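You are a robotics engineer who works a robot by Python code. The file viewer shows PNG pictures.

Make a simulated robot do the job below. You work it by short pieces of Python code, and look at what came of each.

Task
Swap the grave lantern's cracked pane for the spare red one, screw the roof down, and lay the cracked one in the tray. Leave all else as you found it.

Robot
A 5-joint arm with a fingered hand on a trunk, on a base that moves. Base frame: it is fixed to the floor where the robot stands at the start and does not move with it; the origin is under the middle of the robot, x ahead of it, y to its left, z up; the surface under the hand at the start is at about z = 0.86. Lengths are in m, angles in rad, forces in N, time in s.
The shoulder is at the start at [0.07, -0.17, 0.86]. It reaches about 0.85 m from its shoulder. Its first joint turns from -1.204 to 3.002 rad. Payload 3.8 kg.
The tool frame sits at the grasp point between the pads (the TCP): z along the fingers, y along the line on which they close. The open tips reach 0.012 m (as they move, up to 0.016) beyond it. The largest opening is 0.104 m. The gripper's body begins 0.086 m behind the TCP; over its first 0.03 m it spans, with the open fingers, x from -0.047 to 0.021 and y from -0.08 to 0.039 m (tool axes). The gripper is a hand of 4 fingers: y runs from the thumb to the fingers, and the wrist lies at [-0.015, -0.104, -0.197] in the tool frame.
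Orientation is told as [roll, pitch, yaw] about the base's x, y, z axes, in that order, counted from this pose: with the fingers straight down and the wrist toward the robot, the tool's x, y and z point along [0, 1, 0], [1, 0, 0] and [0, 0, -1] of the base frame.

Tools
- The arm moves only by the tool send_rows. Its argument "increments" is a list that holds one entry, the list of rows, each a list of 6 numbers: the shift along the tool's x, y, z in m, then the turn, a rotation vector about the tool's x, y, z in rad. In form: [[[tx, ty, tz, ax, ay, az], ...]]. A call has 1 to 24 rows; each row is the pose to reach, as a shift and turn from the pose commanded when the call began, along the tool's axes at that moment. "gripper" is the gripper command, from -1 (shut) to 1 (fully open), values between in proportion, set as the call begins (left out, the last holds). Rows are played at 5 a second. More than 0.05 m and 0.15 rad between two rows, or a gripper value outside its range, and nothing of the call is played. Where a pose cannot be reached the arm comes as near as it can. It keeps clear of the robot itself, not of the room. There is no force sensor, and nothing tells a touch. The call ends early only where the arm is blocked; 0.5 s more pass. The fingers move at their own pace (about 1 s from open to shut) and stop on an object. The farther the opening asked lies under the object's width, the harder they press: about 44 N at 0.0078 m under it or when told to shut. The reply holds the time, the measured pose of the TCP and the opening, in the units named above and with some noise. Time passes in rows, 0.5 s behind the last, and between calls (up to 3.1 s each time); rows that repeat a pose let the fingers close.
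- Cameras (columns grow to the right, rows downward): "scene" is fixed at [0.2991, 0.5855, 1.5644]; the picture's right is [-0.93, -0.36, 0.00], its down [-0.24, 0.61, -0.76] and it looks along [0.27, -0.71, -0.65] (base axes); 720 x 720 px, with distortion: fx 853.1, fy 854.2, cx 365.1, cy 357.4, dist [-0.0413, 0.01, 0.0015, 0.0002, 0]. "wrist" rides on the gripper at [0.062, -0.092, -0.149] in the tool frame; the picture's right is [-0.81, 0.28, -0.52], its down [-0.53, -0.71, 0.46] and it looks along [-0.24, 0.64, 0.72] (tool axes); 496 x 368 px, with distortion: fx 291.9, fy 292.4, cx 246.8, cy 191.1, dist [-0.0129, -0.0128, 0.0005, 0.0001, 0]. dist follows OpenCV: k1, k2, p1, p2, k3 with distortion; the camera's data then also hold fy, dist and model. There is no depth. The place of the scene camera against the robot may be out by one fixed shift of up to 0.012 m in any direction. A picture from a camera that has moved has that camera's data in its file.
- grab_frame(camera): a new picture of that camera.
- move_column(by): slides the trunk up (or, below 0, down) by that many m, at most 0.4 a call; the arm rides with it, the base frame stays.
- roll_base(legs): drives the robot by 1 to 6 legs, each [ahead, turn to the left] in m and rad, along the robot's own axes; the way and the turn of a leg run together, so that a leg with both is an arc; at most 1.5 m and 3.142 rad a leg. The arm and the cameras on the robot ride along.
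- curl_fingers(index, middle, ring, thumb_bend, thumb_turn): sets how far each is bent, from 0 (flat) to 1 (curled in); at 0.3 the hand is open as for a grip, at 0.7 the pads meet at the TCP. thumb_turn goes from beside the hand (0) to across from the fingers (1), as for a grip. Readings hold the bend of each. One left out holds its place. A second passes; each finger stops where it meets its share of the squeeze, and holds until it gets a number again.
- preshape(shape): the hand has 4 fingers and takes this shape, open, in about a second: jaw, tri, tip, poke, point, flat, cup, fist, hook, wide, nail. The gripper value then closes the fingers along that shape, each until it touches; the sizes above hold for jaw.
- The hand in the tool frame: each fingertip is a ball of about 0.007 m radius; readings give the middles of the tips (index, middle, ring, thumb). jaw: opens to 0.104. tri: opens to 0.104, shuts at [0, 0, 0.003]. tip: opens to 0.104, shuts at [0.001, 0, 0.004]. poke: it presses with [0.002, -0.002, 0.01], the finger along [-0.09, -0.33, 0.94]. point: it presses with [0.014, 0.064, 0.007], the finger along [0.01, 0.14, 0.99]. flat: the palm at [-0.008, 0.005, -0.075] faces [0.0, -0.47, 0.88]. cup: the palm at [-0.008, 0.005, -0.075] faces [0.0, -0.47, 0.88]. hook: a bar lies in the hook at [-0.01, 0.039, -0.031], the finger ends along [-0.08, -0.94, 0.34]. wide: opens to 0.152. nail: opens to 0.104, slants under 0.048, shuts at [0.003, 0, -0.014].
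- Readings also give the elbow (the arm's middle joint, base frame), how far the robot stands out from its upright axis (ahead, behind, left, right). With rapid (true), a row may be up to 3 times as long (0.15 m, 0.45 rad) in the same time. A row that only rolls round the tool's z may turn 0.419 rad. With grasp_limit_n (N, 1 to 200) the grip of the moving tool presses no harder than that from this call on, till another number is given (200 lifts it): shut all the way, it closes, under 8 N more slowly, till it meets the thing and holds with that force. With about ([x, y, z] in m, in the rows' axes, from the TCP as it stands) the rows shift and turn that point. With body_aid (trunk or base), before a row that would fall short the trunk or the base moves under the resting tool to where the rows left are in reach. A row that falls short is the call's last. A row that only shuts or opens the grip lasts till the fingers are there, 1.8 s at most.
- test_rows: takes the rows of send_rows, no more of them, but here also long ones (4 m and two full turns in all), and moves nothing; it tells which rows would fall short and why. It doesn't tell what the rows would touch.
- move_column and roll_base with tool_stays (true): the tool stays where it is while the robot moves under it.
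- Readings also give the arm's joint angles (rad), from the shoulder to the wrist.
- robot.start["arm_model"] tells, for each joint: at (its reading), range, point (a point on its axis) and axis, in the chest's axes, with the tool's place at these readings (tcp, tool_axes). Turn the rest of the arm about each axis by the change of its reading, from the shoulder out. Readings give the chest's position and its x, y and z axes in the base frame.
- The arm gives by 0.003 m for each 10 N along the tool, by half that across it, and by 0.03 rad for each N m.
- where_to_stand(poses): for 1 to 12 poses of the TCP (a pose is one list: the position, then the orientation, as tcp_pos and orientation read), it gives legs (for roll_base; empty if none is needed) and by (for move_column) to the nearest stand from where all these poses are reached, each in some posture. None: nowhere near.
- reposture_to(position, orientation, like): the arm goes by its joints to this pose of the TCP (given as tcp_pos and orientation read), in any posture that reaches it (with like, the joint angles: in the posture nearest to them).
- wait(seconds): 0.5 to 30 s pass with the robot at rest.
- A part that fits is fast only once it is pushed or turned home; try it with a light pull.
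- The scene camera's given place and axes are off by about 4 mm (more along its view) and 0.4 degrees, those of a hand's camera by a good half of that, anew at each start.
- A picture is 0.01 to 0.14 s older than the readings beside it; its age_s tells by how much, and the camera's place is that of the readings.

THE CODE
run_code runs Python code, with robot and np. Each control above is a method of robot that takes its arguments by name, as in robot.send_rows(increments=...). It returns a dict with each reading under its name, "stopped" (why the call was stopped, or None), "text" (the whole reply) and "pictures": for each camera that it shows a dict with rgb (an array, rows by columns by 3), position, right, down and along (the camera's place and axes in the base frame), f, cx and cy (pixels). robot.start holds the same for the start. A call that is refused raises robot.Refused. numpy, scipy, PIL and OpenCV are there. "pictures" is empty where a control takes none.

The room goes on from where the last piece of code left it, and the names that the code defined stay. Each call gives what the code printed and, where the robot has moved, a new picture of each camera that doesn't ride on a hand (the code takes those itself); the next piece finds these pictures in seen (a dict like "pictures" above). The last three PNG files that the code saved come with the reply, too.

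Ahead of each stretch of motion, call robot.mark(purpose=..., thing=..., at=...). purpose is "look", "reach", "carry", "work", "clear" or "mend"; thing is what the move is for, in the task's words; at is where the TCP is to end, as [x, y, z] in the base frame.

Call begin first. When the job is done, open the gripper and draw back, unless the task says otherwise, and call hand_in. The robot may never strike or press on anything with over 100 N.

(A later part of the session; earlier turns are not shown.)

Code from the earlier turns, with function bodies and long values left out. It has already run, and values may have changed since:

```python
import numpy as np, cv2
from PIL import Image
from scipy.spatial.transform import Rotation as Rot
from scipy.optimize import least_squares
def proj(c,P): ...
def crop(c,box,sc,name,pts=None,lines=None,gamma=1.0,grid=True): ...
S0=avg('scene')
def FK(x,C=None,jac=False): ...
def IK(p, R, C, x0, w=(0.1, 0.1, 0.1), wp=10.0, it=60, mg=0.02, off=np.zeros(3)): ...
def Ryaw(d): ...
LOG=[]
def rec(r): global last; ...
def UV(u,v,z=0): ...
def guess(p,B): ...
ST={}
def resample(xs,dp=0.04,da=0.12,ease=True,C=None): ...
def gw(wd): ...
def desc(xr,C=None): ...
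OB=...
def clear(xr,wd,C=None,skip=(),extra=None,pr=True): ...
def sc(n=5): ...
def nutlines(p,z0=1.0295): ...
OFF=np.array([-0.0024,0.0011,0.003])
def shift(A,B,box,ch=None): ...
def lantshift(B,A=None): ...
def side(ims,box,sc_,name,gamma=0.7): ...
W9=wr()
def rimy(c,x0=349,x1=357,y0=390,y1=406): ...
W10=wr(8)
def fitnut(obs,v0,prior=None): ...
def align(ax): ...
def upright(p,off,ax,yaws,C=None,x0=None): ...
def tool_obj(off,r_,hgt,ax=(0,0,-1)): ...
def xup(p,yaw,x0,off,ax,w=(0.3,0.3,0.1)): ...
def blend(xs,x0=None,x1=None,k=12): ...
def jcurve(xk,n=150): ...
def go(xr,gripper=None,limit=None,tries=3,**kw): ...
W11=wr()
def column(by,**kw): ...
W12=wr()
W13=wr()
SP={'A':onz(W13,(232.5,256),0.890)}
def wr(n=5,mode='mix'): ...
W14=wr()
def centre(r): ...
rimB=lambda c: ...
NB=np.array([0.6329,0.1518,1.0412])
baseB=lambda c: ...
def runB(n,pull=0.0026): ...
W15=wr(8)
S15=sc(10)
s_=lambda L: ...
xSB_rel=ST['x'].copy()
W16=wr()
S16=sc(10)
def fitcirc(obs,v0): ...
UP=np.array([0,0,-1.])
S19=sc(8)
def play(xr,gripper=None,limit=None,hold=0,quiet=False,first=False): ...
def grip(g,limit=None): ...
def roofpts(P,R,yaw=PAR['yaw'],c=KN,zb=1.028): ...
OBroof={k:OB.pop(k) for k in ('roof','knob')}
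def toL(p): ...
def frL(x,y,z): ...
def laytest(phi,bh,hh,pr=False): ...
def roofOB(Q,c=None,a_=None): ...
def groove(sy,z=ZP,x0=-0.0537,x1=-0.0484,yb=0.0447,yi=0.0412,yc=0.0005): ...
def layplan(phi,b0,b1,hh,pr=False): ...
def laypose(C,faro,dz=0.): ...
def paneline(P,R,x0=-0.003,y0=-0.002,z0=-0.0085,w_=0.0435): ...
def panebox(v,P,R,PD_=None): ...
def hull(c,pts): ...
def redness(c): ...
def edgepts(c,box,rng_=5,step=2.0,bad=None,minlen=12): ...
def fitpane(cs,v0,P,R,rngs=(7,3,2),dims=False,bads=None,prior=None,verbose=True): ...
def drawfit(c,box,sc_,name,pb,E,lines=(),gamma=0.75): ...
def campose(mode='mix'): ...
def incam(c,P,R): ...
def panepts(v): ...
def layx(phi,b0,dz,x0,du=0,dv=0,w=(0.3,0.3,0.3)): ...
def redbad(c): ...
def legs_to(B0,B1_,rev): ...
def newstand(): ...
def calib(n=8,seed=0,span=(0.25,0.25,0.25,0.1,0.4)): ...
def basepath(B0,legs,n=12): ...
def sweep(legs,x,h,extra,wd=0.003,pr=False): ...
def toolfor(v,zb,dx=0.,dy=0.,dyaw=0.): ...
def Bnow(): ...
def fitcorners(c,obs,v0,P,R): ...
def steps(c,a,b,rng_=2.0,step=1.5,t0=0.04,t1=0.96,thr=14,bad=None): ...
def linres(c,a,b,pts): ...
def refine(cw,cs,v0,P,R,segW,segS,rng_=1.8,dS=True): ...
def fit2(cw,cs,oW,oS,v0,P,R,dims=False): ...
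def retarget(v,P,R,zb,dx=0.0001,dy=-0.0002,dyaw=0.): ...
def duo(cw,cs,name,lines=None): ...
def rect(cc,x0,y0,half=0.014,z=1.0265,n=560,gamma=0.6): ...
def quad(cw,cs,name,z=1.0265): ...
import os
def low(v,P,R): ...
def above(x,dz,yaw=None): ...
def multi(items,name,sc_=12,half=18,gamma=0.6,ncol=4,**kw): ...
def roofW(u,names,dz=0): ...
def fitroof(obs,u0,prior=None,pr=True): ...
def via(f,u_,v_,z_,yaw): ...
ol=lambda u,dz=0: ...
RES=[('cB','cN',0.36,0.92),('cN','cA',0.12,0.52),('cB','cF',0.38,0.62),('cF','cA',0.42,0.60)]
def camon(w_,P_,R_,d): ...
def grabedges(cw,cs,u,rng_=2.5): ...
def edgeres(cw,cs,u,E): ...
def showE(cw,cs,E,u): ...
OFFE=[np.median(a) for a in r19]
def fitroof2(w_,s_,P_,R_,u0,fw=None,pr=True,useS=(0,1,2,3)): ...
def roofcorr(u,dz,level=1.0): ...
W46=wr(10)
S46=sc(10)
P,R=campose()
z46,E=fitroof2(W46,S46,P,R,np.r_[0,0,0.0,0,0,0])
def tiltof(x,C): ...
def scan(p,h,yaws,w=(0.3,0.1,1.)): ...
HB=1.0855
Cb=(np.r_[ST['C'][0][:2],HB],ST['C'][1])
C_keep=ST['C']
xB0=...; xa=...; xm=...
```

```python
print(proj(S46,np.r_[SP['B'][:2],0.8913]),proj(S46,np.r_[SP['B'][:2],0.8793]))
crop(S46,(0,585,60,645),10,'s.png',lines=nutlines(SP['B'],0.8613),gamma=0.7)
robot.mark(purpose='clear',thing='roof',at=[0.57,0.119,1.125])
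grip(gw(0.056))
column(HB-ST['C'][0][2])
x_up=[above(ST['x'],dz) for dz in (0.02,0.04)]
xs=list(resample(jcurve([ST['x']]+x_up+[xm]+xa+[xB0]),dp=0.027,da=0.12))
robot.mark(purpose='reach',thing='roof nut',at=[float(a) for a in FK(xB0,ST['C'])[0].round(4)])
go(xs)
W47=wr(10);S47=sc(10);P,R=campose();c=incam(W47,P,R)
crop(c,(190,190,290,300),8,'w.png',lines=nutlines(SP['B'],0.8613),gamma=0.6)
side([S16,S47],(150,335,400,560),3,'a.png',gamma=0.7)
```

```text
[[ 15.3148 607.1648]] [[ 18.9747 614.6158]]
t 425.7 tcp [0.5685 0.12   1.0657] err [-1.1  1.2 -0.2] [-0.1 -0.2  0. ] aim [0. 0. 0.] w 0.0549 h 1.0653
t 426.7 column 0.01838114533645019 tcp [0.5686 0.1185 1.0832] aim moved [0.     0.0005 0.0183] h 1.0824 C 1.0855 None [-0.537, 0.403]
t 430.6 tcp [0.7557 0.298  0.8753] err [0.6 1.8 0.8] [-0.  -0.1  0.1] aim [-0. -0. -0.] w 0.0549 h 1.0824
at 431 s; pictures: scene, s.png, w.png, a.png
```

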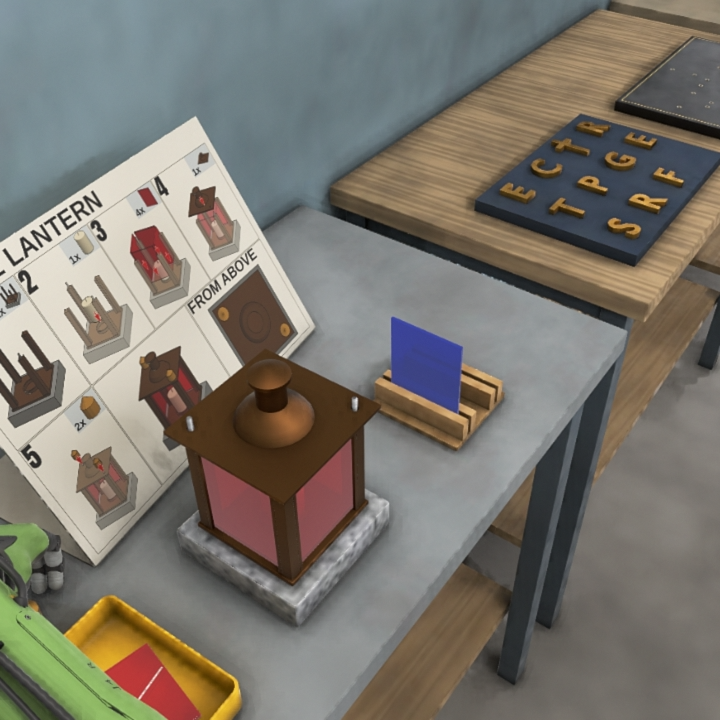

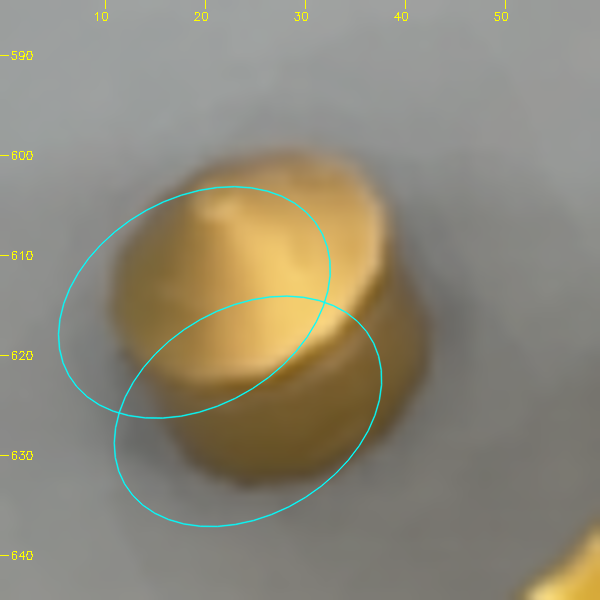

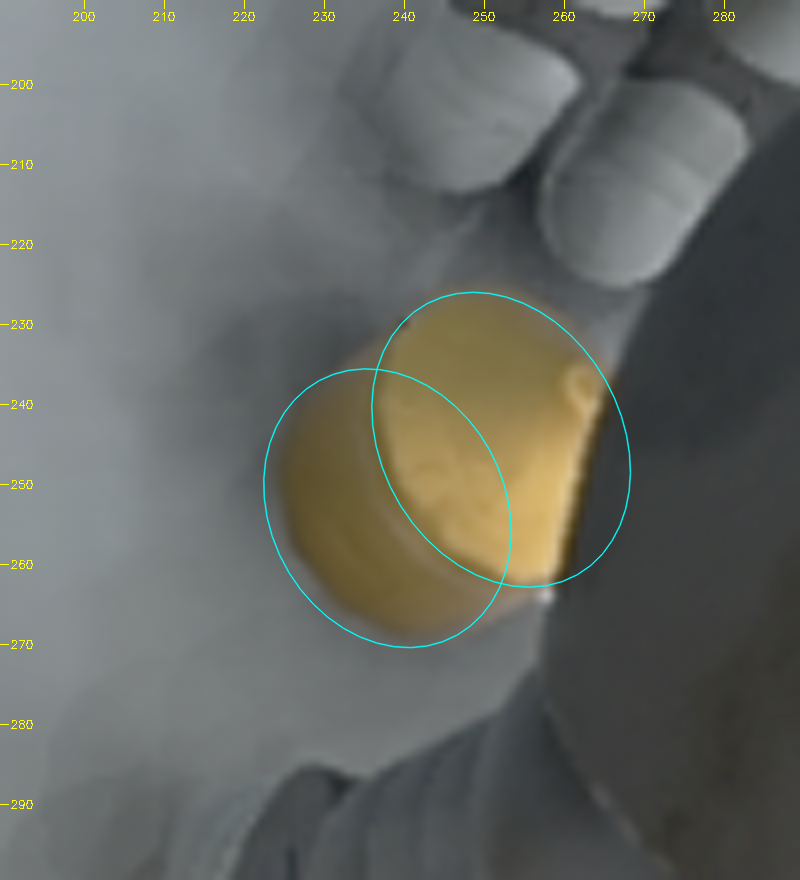

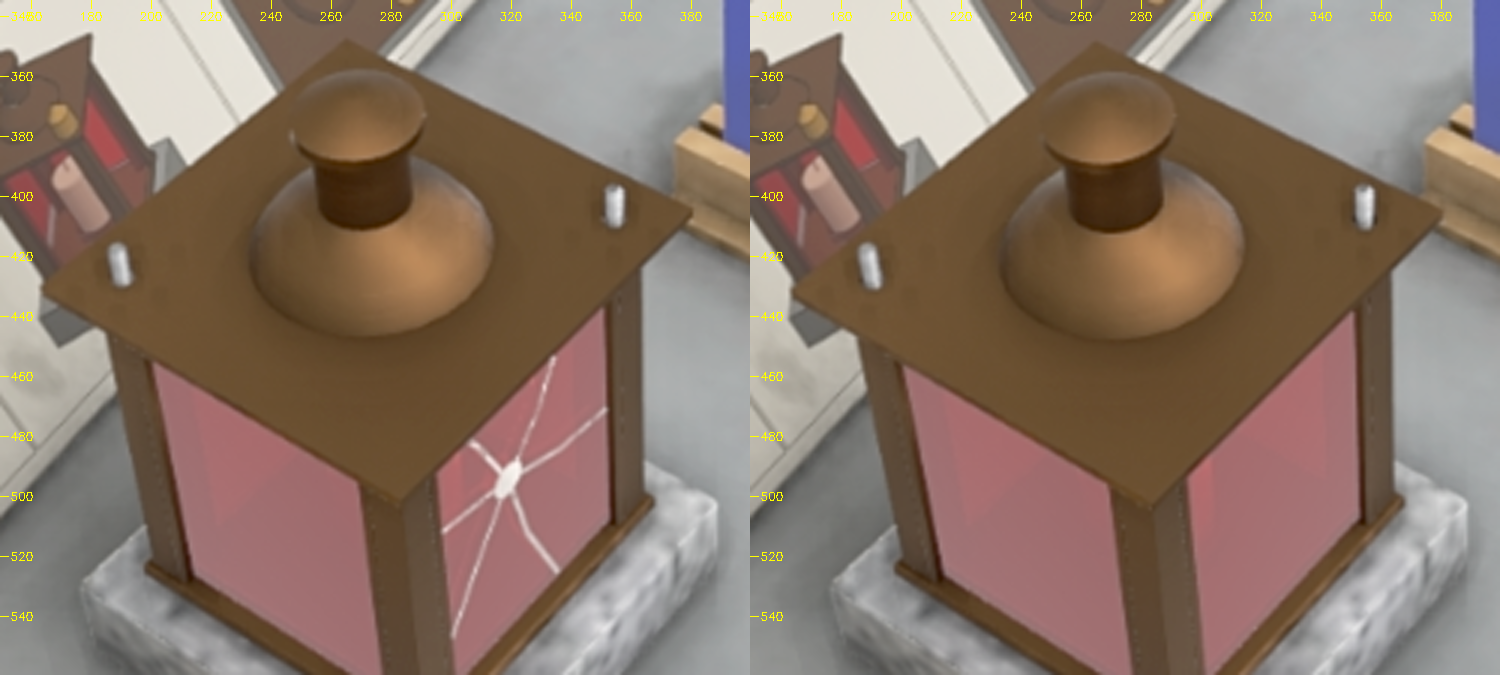

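```python
grip(-1,15)
W48=wr(10);P,R=campose();c48=incam(W48,P,R);print(last['fingertips'],centre(last))
side([c,c48],(212,215,276,280),12,'w.png',gamma=0.65)
```

```text
t 432.7 tcp [0.7558 0.2979 0.8752] err [0.8 1.7 0.7] [-0.   0.1  0.1] aim [0. 0. 0.] w 0.014 h 1.0824
[[0.006, 0.0131, 0.0036], [-0.0114, 0.0144, 0.0047], [-0.0285, 0.0081, 0.0013], [-0.0003, -0.0169, 0.0027]] (array([-0.0038, -0.0005]), 0.0168, array([0.7522, 0.2967, 0.8722]))
at 433 s; pictures: scene, w.png
```

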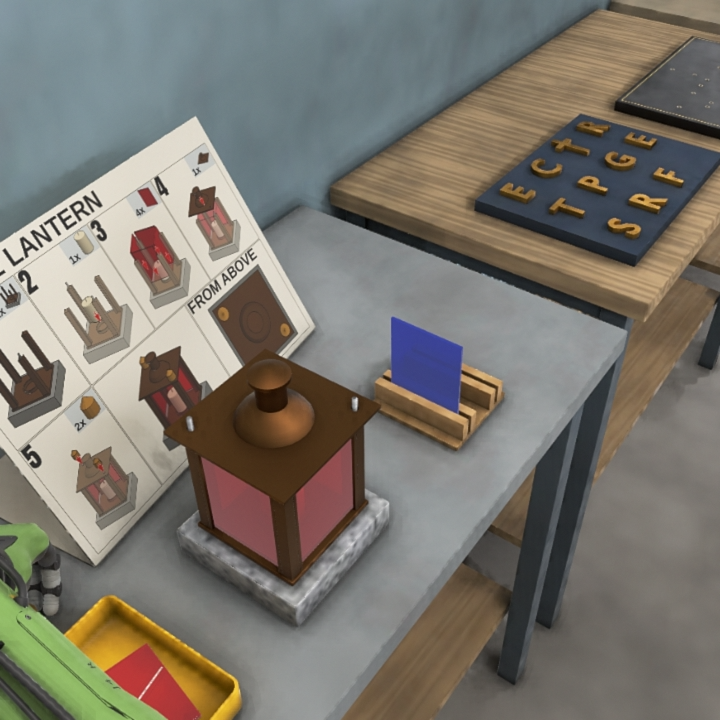

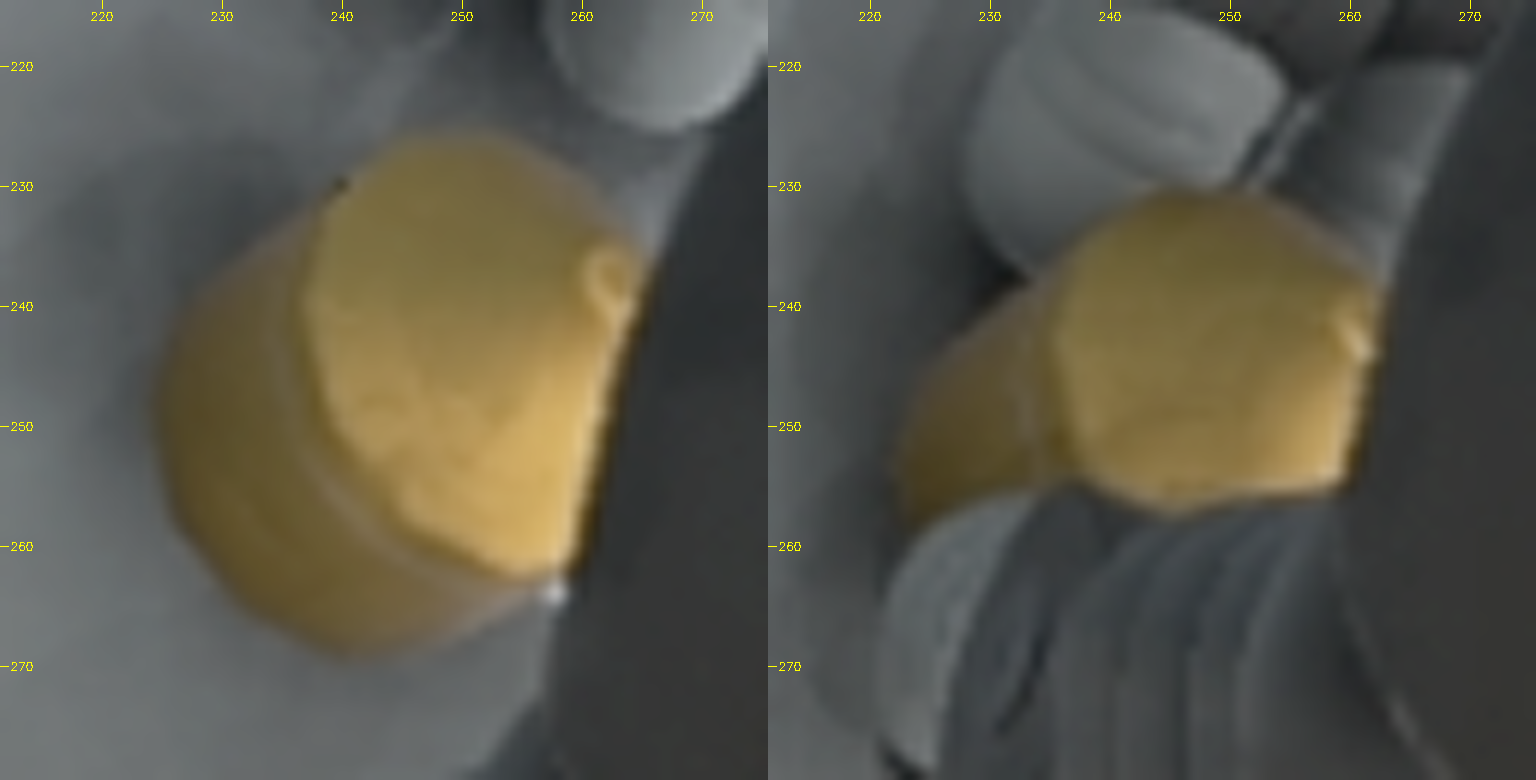

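```python
def nutgeo2(v,dm,n=120):
    R_=Rot.from_rotvec([v[3],v[4],0]).as_matrix();t=np.linspace(0,2*np.pi,n);cc=np.c_[np.cos(t),np.sin(t),0*t]
    return dict(base=v[:3]+dm[0]*cc@R_.T,rim=v[:3]+(dm[0]*cc+[0,0,dm[1]])@R_.T,apex=v[:3]+R_@[0,0,dm[2]],axis=R_[:,2])
def nutres(obs,v,dm):
    g=nutgeo2(v,dm);r=[]
    for cc,kind,qs in obs:
        if kind=='side':
            hl=np.r_[proj(cc,g['base']),proj(cc,g['rim'])].astype(np.float32);hl=cv2.convexHull(hl)
            r+=[cv2.pointPolygonTest(hl,(float(q[0]),float(q[1])),True) for q in qs];continue
        pr=proj(cc,g[kind])
        for q in qs: r+=list(pr[0]-q) if kind=='apex' else [cv2.pointPolygonTest(pr.astype(np.float32),(float(q[0]),float(q[1])),True)]
    return np.array(r)
o47=[(c,'base',[(224.2,250),(225.6,257.5),(231,265),(240,269.2),(226.5,241.5)]),(c,'rim',[(236.8,240),(239.5,250),(246,258.7),(254,262.3),(244,226.7),(251,225.3),(258,229)]),(c,'apex',[(262,238)]),(c,'side',[(233,234.8),(251,266.3)])]
f=least_squares(lambda w:nutres(o47,np.r_[w[:2],0.8613,0,0],w[2:]),np.r_[SP['B'][:2],0.0118,0.018,0.03],x_scale=0.001,diff_step=None,jac='3-point' ) if False else None
def lsq(fn,x0,eps):
    eps=np.array(eps,float)
    def jac(x): return np.array([(fn(x+np.eye(len(x))[k]*eps[k])-fn(x-np.eye(len(x))[k]*eps[k]))/(2*eps[k]) for k in range(len(x))]).T
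    return least_squares(fn,x0,jac=jac,x_scale=eps)
f=lsq(lambda w:nutres(o47,np.r_[w[:2],0.8613,0,0],w[2:]),np.r_[SP['B'][:2],0.0118,0.018,0.03],[1e-4]*5);print(f.x,f.fun.round(1));DM=f.x[2:]
o48=[(c48,'base',[(222.1,253),(223,258.5),(224.6,245.5)]),(c48,'rim',[(235.1,243),(237.3,252.5),(243.5,230.6),(250,230.1),(256,233)]),(c48,'apex',[(260.2,241.6)]),(c48,'side',[(231,239.5)])]
f2=lsq(lambda w:np.r_[nutres(o48,w,DM),(w[2]-0.8613)/0.0005*0.3,w[3:]/0.05*0.3],np.r_[f.x[:2],0.8613,0,0],[1e-4]*3+[3e-3]*2);print(f2.x,f2.fun.round(1))
offN=R.T@(f2.x[:3]-P);axN=R.T@nutgeo2(f2.x,DM)['axis'];print(offN,axN,R.T@(np.r_[f.x[:2],0.8613]-P))
```

```text
[0.7532 0.2928 0.012  0.017  0.0271] [ 0.1 -0.2 -0.2  0.1  0.6 -0.   0.3 -0.2 -0.2 -0.3 -0.6  0.5  0.1  0.2  0.1  0.1]
[0.7513 0.2961 0.861  0.0403 0.0377] [-0.1  0.3  0.   0.   0.3  0.  -0.1  0.3  0.3 -0.1 -0.1 -0.2  0.2  0.2]
[-0.0041 -0.001   0.0138] [ 0.0158  0.053  -0.9985] [-0.0039  0.0028  0.0135]
at 433 s; pictures: none, as the robot has not moved
```

```python
STB=np.array([0.6326,0.1515]);STA=np.array([0.5090,0.0780])
axG=np.array([0.008,0.03,-1.]);axG/=np.linalg.norm(axG)
for z_ in (1.047,1.033):
    ups=upright(np.r_[STB,z_],offN,axG,np.arange(-30,5,3.));print(z_,[(y,round(s,1)) for s,y,x in ups])
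xH=xup(np.r_[STB,1.047],-15,min(ups,key=lambda a:abs(a[1]+15))[2],offN,axG,w=(0.3,0.3,1));print(xH,FK(xH,ST['C'])[1]@axG)
xb=[above(ST['x'],dz) for dz in (0.018,0.05)]
xm,e,o=IK(UV(0.635,0.385,1.05),Ryaw(-42),ST['C'],(xb[1]+xH)/2,w=(0.2,0.2,0.6),wp=30)
xn=xup(np.r_[STB+[0.006,0.012],1.068],-19,xH,offN,axG,w=(0.3,0.3,1))
xs=list(resample(jcurve([ST['x']]+xb+[xm,xn,xH]),dp=0.025,da=0.11));desc(xs[::2]+[xs[-1]]);print(len(xs))
o=clear(xs[1:],0.015,skip=('nutB',),extra=tool_obj(offN,0.012,0.03));o2=clear(xs[1:-2],0.015,skip=('nutB',),extra=tool_obj(offN,0.012,0.03))
```

```text
1.047 [(np.float64(-30.0), np.float64(2.3)), (np.float64(-27.0), np.float64(1.9)), (np.float64(-24.0), np.float64(1.5)), (np.float64(-21.0), np.float64(1.0)), (np.float64(-18.0), np.float64(0.4)), (np.float64(-15.0), np.float64(0.3)), (np.float64(-12.0), np.float64(1.1)), (np.float64(-9.0), np.float64(2.0)), (np.float64(-6.0), np.float64(3.0)), (np.float64(-3.0), np.float64(4.0)), (np.float64(0.0), np.float64(5.2)), (np.float64(3.0), np.float64(6.3))]
1.033 [(np.float64(-30.0), np.float64(3.8)), (np.float64(-27.0), np.float64(3.5)), (np.float64(-24.0), np.float64(3.0)), (np.float64(-21.0), np.float64(2.4)), (np.float64(-18.0), np.float64(1.8)), (np.float64(-15.0), np.float64(1.1)), (np.float64(-12.0), np.float64(0.2)), (np.float64(-9.0), np.float64(0.7)), (np.float64(-6.0), np.float64(1.7)), (np.float64(-3.0), np.float64(2.7)), (np.float64(0.0), np.float64(3.9)), (np.float64(3.0), np.float64(5.1))]
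[ 1.9361  1.3665  0.4772 -1.5327 -0.5802] [-0.0045  0.0036  1.    ]
[ 1.04  1.07  0.6  -1.41  0.83] tcp [0.755 0.296 0.886] uv [0.66  0.472] rpy [  0.  -0. -63.] elb [0.3  0.55 1.03] wr [0.58 0.54 1.08]
[ 1.1   1.1   0.66 -1.48  0.77] tcp [0.754 0.293 0.933] uv [0.66  0.468] rpy [  2.  -1. -62.] elb [0.3  0.54 1.04] wr [0.57 0.53 1.13]
[ 1.21  1.14  0.66 -1.48  0.6 ] tcp [0.746 0.272 0.975] uv [0.657 0.446] rpy [  2.  -1. -57.] elb [0.3  0.53 1.06] wr [0.56 0.5  1.17]
[ 1.34  1.19  0.64 -1.48  0.4 ] tcp [0.732 0.248 1.013] uv [0.65  0.419] rpy [  2.  -2. -50.] elb [0.3  0.52 1.09] wr [0.55 0.47 1.21]
[ 1.47  1.23  0.63 -1.48  0.17] tcp [0.712 0.221 1.047] uv [0.637 0.389] rpy [  1.  -3. -43.] elb [0.29 0.5  1.1 ] wr [0.53 0.43 1.24]
[ 1.65  1.28  0.61 -1.51 -0.1 ] tcp [0.683 0.196 1.074] uv [0.614 0.357] rpy [  1.  -3. -33.] elb [0.28 0.49 1.12] wr [0.5  0.38 1.27]
[ 1.84  1.33  0.57 -1.57 -0.41] tcp [0.647 0.173 1.084] uv [0.585 0.326] rpy [  0.  -2. -21.] elb [0.27 0.46 1.14] wr [0.47 0.32 1.28]
[ 1.94  1.37  0.48 -1.53 -0.58] tcp [0.634 0.155 1.061] uv [0.577 0.306] rpy [  0.  -2. -15.] elb [0.26 0.45 1.14] wr [0.47 0.29 1.25]
[ 1.94  1.37  0.48 -1.53 -0.58] tcp [0.634 0.155 1.061] uv [0.577 0.306] rpy [  0.  -2. -15.] elb [0.26 0.45 1.14] wr [0.47 0.29 1.25]
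15
clear {'studB': (0.004, 13, 13), 'roof': (0.018, 13, 13), 'body': (0.0205, 13, 13), 'knob': (0.0257, 13, 2), 'card': (0.0352, 0, 8), 'table': (0.0361, 0, 13), 'tray': (0.0403, 0, 7), 'nutA': (0.0508, 0, 0)}
clear {'studB': (0.032, 11, 13), 'card': (0.0352, 0, 8), 'table': (0.0361, 0, 13), 'tray': (0.0403, 0, 7), 'roof': (0.0412, 11, 13), 'body': (0.0453, 11, 13), 'nutA': (0.0508, 0, 0), 'knob': (0.0581, 11, 7)}
at 433 s; pictures: none, as the robot has not moved
```

```python
xH=xup(np.r_[STB,1.047],-14,xH,offN,axG,w=(0.3,0.3,1))
xs=list(resample(jcurve([ST['x']]+xb+[xm,xn,xH]),dp=0.025,da=0.11))
robot.mark(purpose='carry',thing='roof nut',at=[float(a) for a in FK(xH,ST['C'])[0].round(4)])
go(xs)
W49=wr(10);S49=sc(12);P,R=campose();c=incam(W49,P,R)
def nl(P,R,off,ax):
    a=R@ax;v=np.r_[P+R@off,-a[1],a[0]];g=nutgeo2(v,DM);return v,[g['base'],g['rim']]
v,ln=nl(P,R,offN,axG)
crop(c,(205,210,280,285),10,'w.png',gamma=0.6)
crop(S49,(160,375,220,445),12,'s.png',gamma=0.6);crop(S49,(160,375,220,445),12,'s2.png',gamma=0.6,lines=ln+[[np.r_[STB,1.03],np.r_[STB,1.043]]]);print(last['fingertips'])
```

```text
t 436.2 tcp [0.6347 0.1557 1.061 ] err [0.7 0.4 0.1] [ 0.  -0.3  0. ] aim [-0. -0. -0.] w 0.013 h 1.0825
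[[0.0075, 0.0112, 0.0043], [-0.0118, 0.0147, 0.0035], [-0.0285, 0.0081, 0.0013], [0.0012, -0.0149, 0.003]]
at 436 s; pictures: scene, w.png, s.png, s2.png
```

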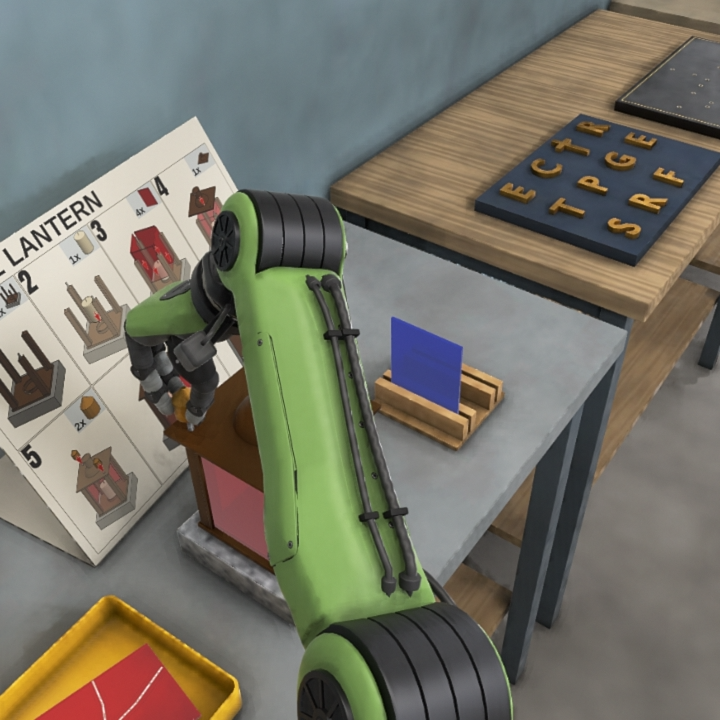

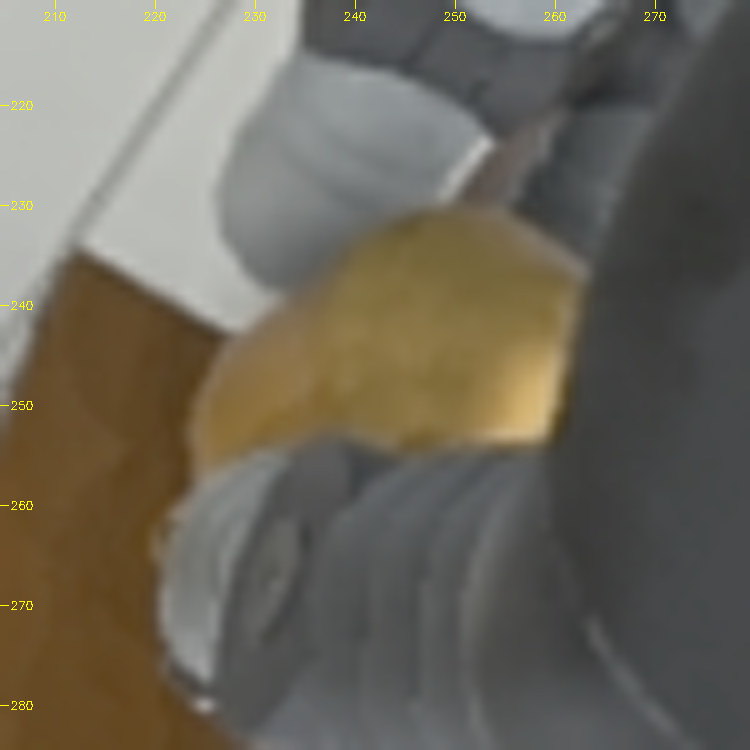

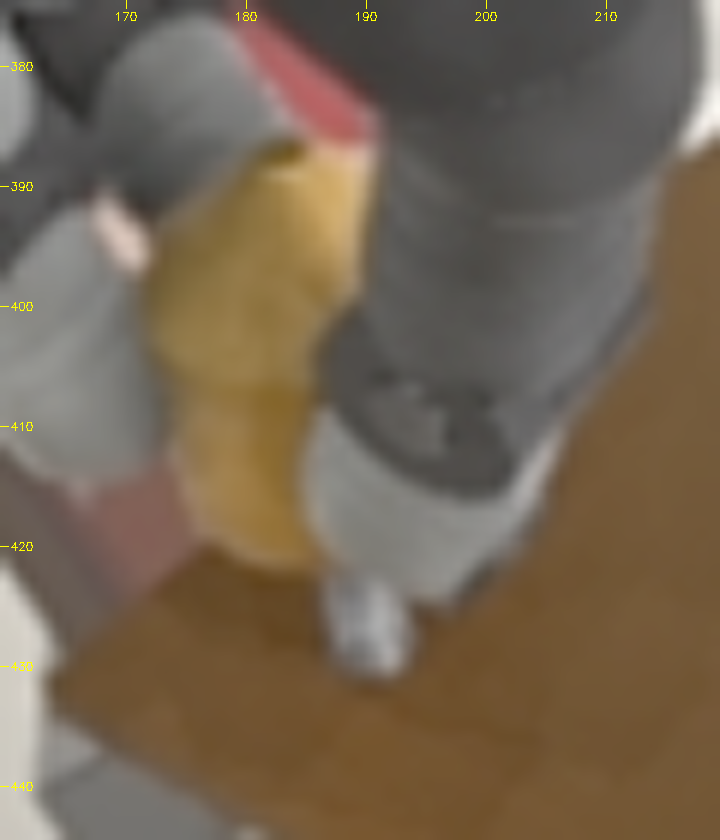

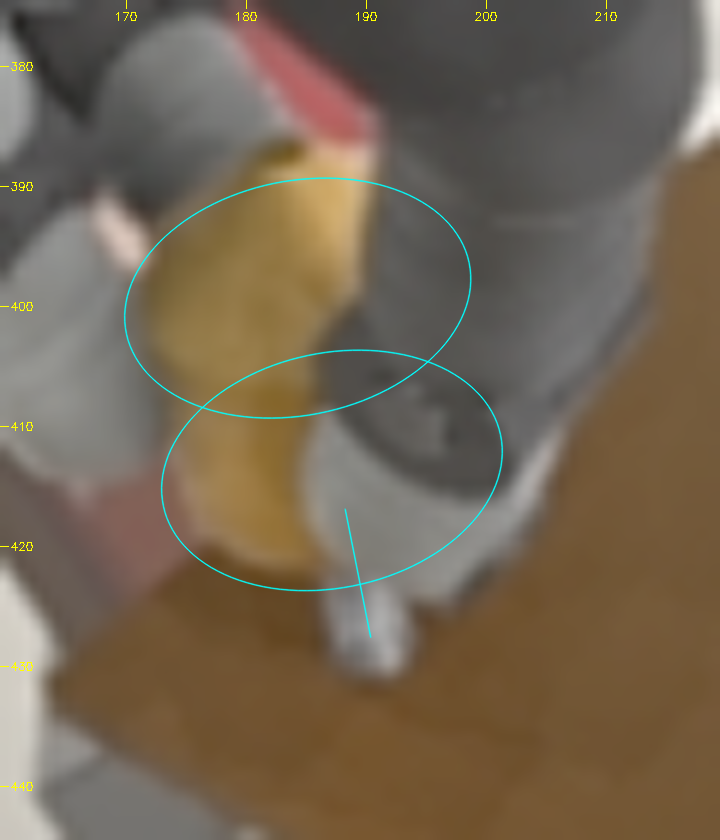

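```python
g0=nutgeo2(np.r_[STB,1.0297,0,0],DM);gA=nutgeo2(np.r_[STA,1.0297,0,0],DM)
o=[]
for cc,box,g in [(S0,(168,396,212,444),g0),(S0,(332,378,376,426),gA)]:
    for l_ in (None,[g['base'],g['rim']]):
        crop(cc,box,11,'t.png',gamma=0.6,lines=l_,pts=None if l_ is None else [g['apex']]);o.append(np.array(Image.open('t.png')))
os.remove('t.png');Image.fromarray(np.vstack([np.hstack(o[:2]),np.hstack(o[2:])])).save('a.png')
o49=[(c,'base',[(223.3,251),(224.2,257),(225.3,245.5)]),(c,'rim',[(244,230.8),(250,229.8),(256,231.8)]),(c,'side',[(233,238.3)]),
     (S49,'base',[(174.3,415.5),(176.5,419.2),(180,421.2),(185,422.2)]),(S49,'rim',[(171.3,399),(173.5,404.5),(179,407),(184,407.2)]),(S49,'apex',[(183,388)])]
f2=lsq(lambda w:np.r_[nutres(o49,w,DM),w[3:]/0.08*0.3],v,[1e-4]*3+[3e-3]*2);print(f2.x,f2.x[:2]-STB,f2.fun.round(1))
print(R.T@(f2.x[:3]-P),R.T@nutgeo2(f2.x,DM)['axis'])
g=nutgeo2(f2.x,DM);crop(c,(205,210,280,285),10,'w.png',gamma=0.6,lines=[g['base'],g['rim']]+[ol(np.r_[-0.0007,0.0008,0,0,0,0])],pts=[g['apex']])
crop(S49,(160,375,220,445),12,'s2.png',gamma=0.6,lines=[g['base'],g['rim']],pts=[g['apex']])
```

```text
[ 0.631   0.1529  1.051   0.0011 -0.0023] [-0.0016  0.0014] [-0.2  0.8 -0.3 -0.3 -0.2  0.2 -0.5  0.5  0.  -0.2 -0.4  1.   0.1 -0.1 -0.1  0.1  0.3  0.  -0. ]
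[-0.0033 -0.003   0.0098] [-0.0003  0.0372 -0.9993]
at 436 s; pictures: a.png, w.png, s2.png
```

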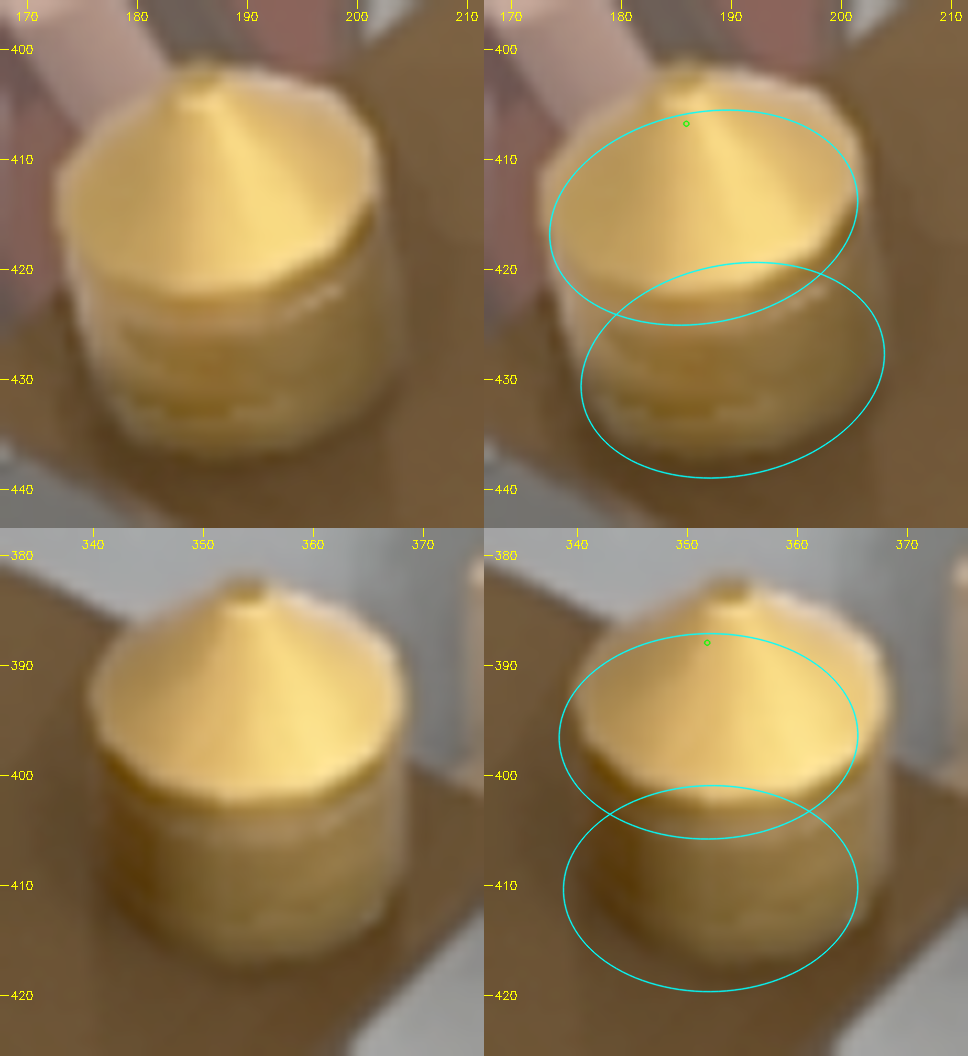

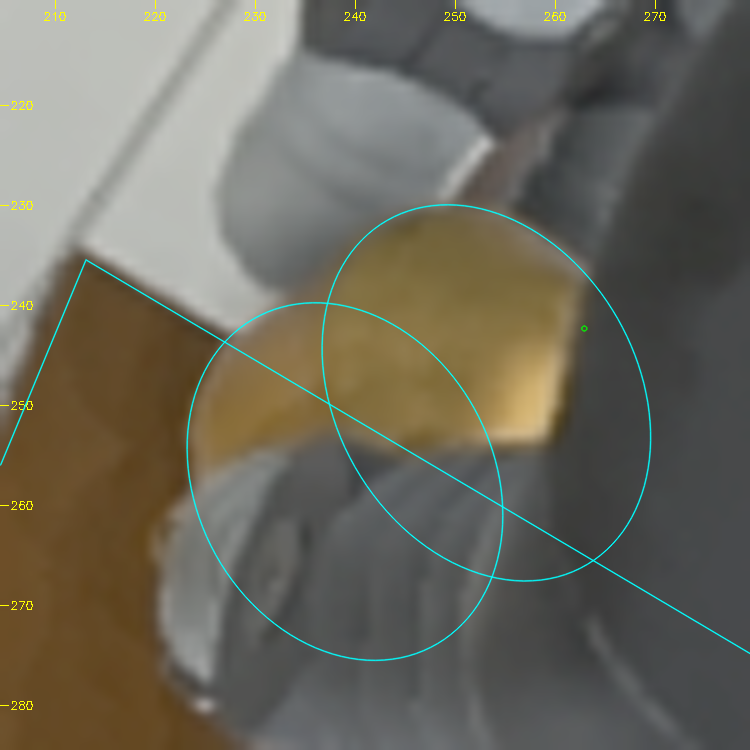

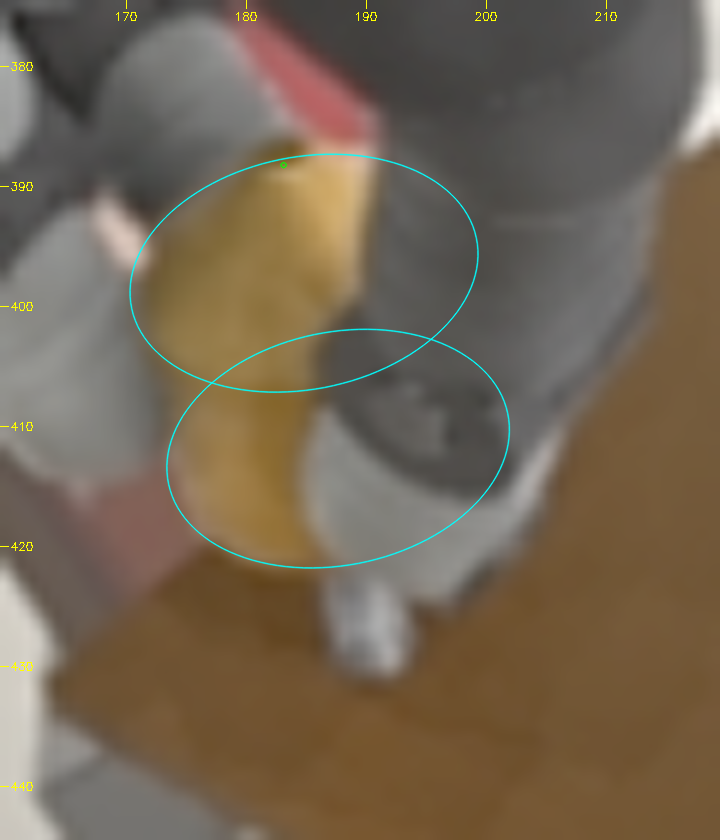

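```python
S0c=dict(S49);S0c['rgb']=S0['rgb'];print(S0['position'],S49['position'])
o0=[(S0c,'base',[(176.6,431),(180,435.6),(187,437.2),(196,435),(202,431)]),(S0c,'rim',[(172.7,412.5),(176,419.5),(186,422.6),(196,419.6),(201.8,412),(197,404)]),(S0c,'apex',[(185.7,403.2)])]
f0=lsq(lambda w:nutres(o0,np.r_[w[:2],1.0297,0,0],w[2:]),np.r_[STB,DM],[1e-4]*5);print('B seated',f0.x,f0.x[:2]-STB,f0.fun.round(1))
o0A=[(S0c,'base',[(341,411.5),(346,415.3),(354,417.2),(362,415.8),(367.5,411.5)]),(S0c,'rim',[(339.6,393),(344,400),(353,402.6),(362,401),(368.6,393)]),(S0c,'apex',[(354,383.5)])]
f0A=lsq(lambda w:nutres(o0A,np.r_[w[:2],1.0297,0,0],w[2:]),np.r_[STA,DM],[1e-4]*5);print('A seated',f0A.x,f0A.x[:2]-STA,f0A.fun.round(1))
# roof as it lies now, from the scene picture
RESall=RES
ES=[steps(S47,*roofW(np.zeros(6),[a,b]),2.5,t0=t0,t1=t1,thr=10) for a,b,t0,t1 in RES]
fr=lsq(lambda w:np.concatenate([linres(S47,*roofW(np.r_[w[:2],0,0,0,w[2]],e[:2]),q)-b for e,q,b in zip(RES,ES,OFFE[5:9])]),np.zeros(3),[1e-4,1e-4,1e-3]);uR=np.r_[fr.x[:2],0,0,0,fr.x[2]];print('roof',uR,fr.fun.std())
crop(c,(120,180,300,368),6,'w.png',gamma=0.6,lines=[ol(uR)])
```

```text
[0.2991 0.5855 1.5644] [0.2995 0.5772 1.5563]
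B seated [0.6335 0.1504 0.0123 0.0175 0.0282] [ 0.0009 -0.0011] [ 0.2 -0.5 -0.2  0.4  0.1 -0.3  0.4 -0.1 -0.1 -0.1  0.1 -0.2  0. ]
A seated [0.5098 0.0765 0.0127 0.0177 0.0283] [ 0.0008 -0.0015] [-0.2  0.2  0.1 -0.1 -0.1  0.1 -0.   0.  -0.   0.1 -0.   0. ]
roof [-0.001   0.0008  0.      0.      0.      0.0038] 0.06295161737146807
at 436 s; pictures: w.png
```

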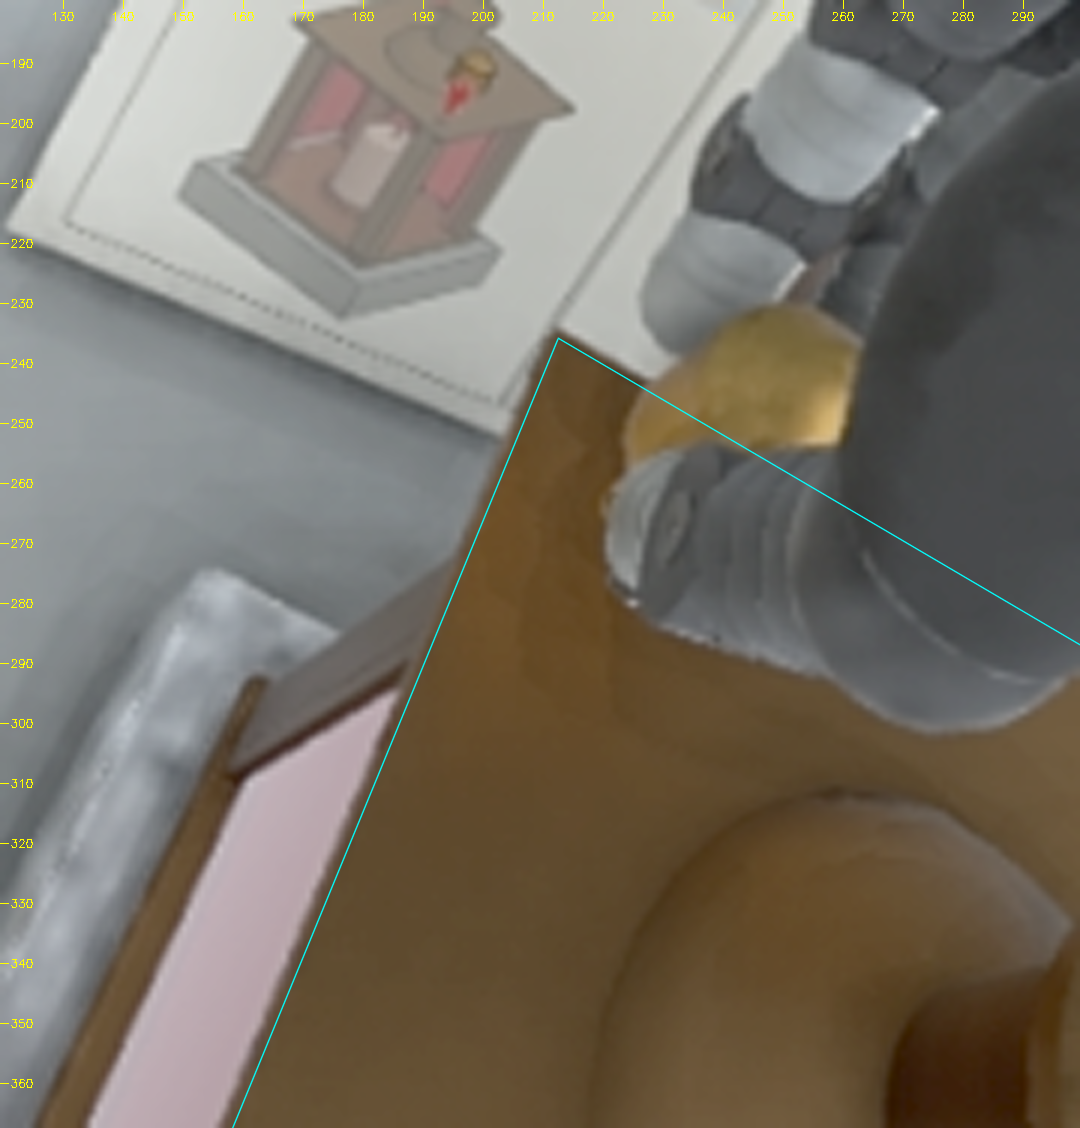

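```python
robot.mark(purpose='work',thing='roof nut',at=[0.634,0.155,1.047])
column(-0.008)
W50=wr(10);S50=sc(12);P,R=campose();c=incam(W50,P,R)
side([W49,W50],(205,210,280,285),9,'w.png',gamma=0.6);side([S49,S50],(160,375,220,445),10,'s.png',gamma=0.6)
print(last['fingertips'],shift(W49,W50,(230,226,262,252)),shift(S49,S50,(168,384,196,424)))
```

```text
t 436.9 column -0.008 tcp [0.6344 0.1565 1.0539] aim moved [-0.0004  0.001  -0.007 ] h 1.0785 C 1.0775 None [-0.529, 0.411]
[[0.0075, 0.0112, 0.0043], [-0.0115, 0.0154, 0.0052], [-0.0285, 0.0081, 0.0013], [0.0, -0.0151, 0.0036]] (array([-0.02,  1.62]), 0.764) (array([0.56, 7.  ]), 0.86)
at 437 s; pictures: scene, w.png, s.png
```

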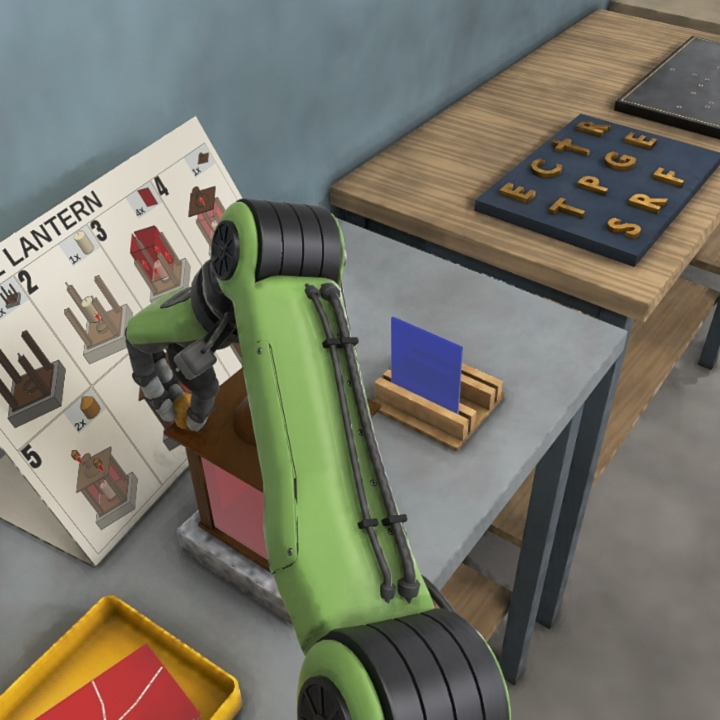

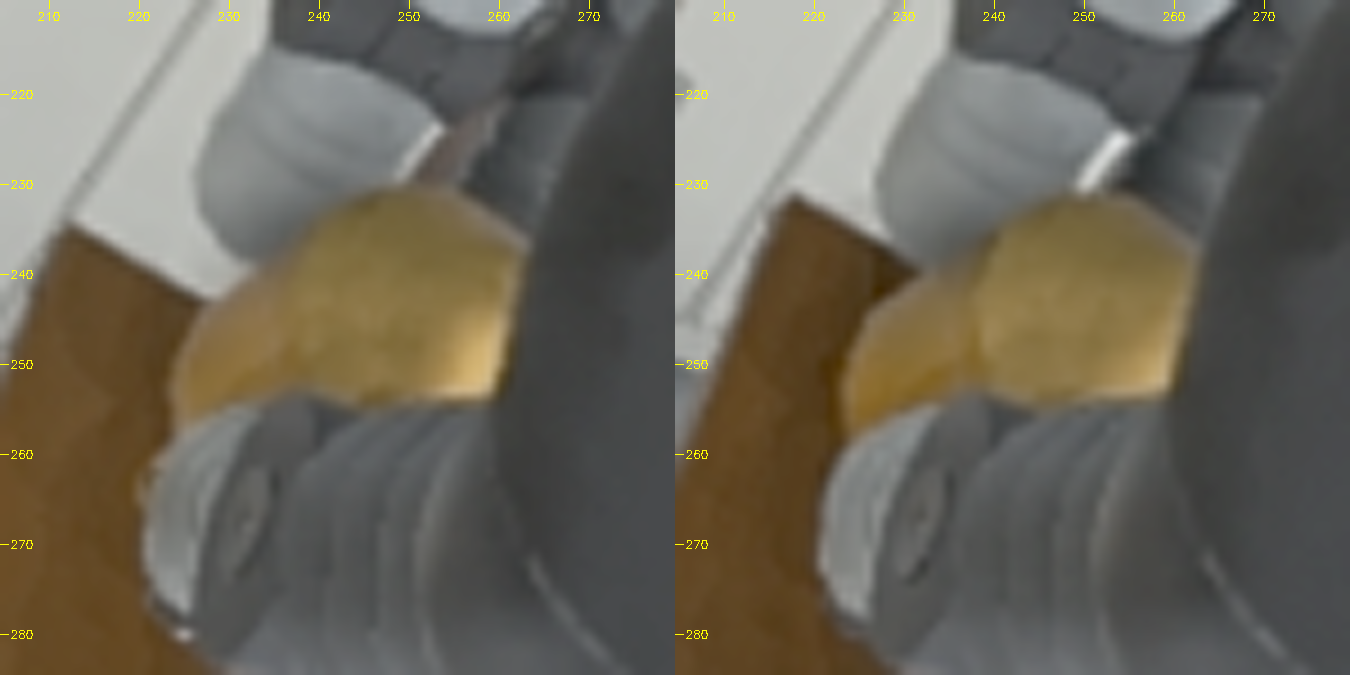

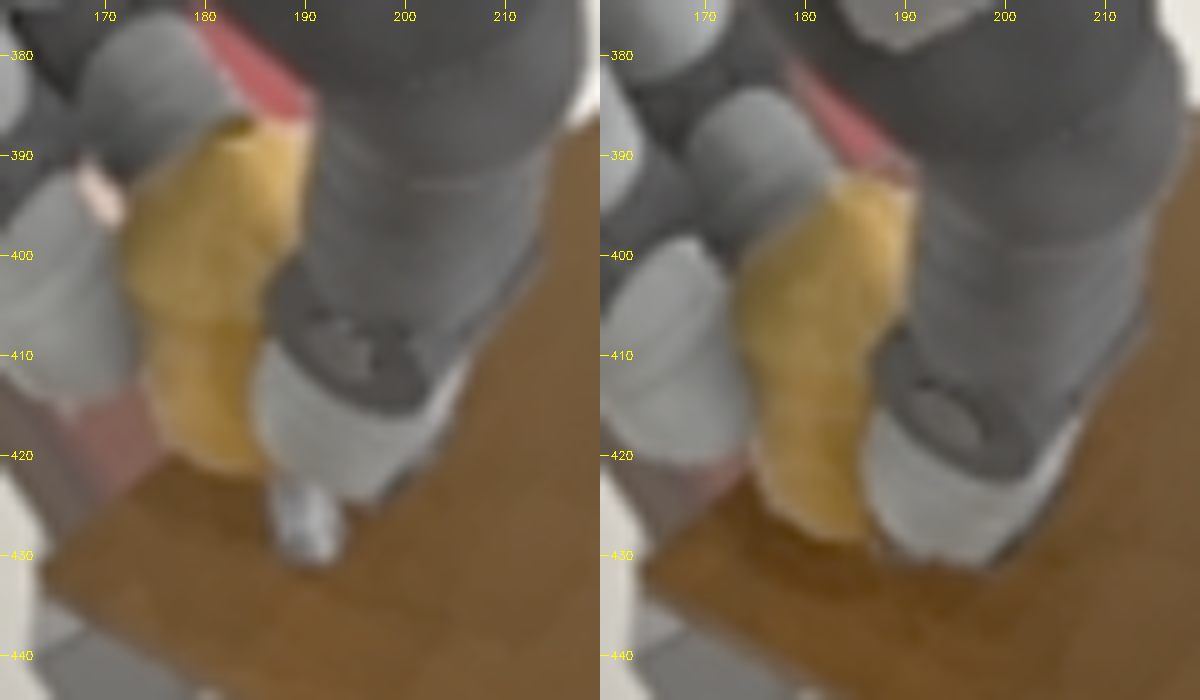

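```python
column(-0.007)
W51=wr(10);S51=sc(12);P,R=campose();c=incam(W51,P,R)
side([W50,W51],(205,210,280,285),9,'w.png',gamma=0.6);side([S50,S51,S15,S0],(160,385,220,445),7,'s.png',gamma=0.6)
print(last['fingertips'],shift(S50,S51,(168,390,196,430)),[rimy(s_,180,186,424,441) for s_ in (S50,S51,S15,S0)])
```

```text
t 437.4 column -0.007 tcp [0.6341 0.1565 1.0479] aim moved [-0.0003 -0.0001 -0.0067] h 1.0724 C 1.0705 None [-0.522, 0.418]
[[0.0073, 0.0104, 0.0048], [-0.0106, 0.0145, 0.0056], [-0.0285, 0.0081, 0.0013], [0.0013, -0.0147, 0.0038]] (array([0.19, 5.53]), 0.934) [428.35, 433.41, 432.0, 435.84]
at 437 s; pictures: scene, w.png, s.png
```

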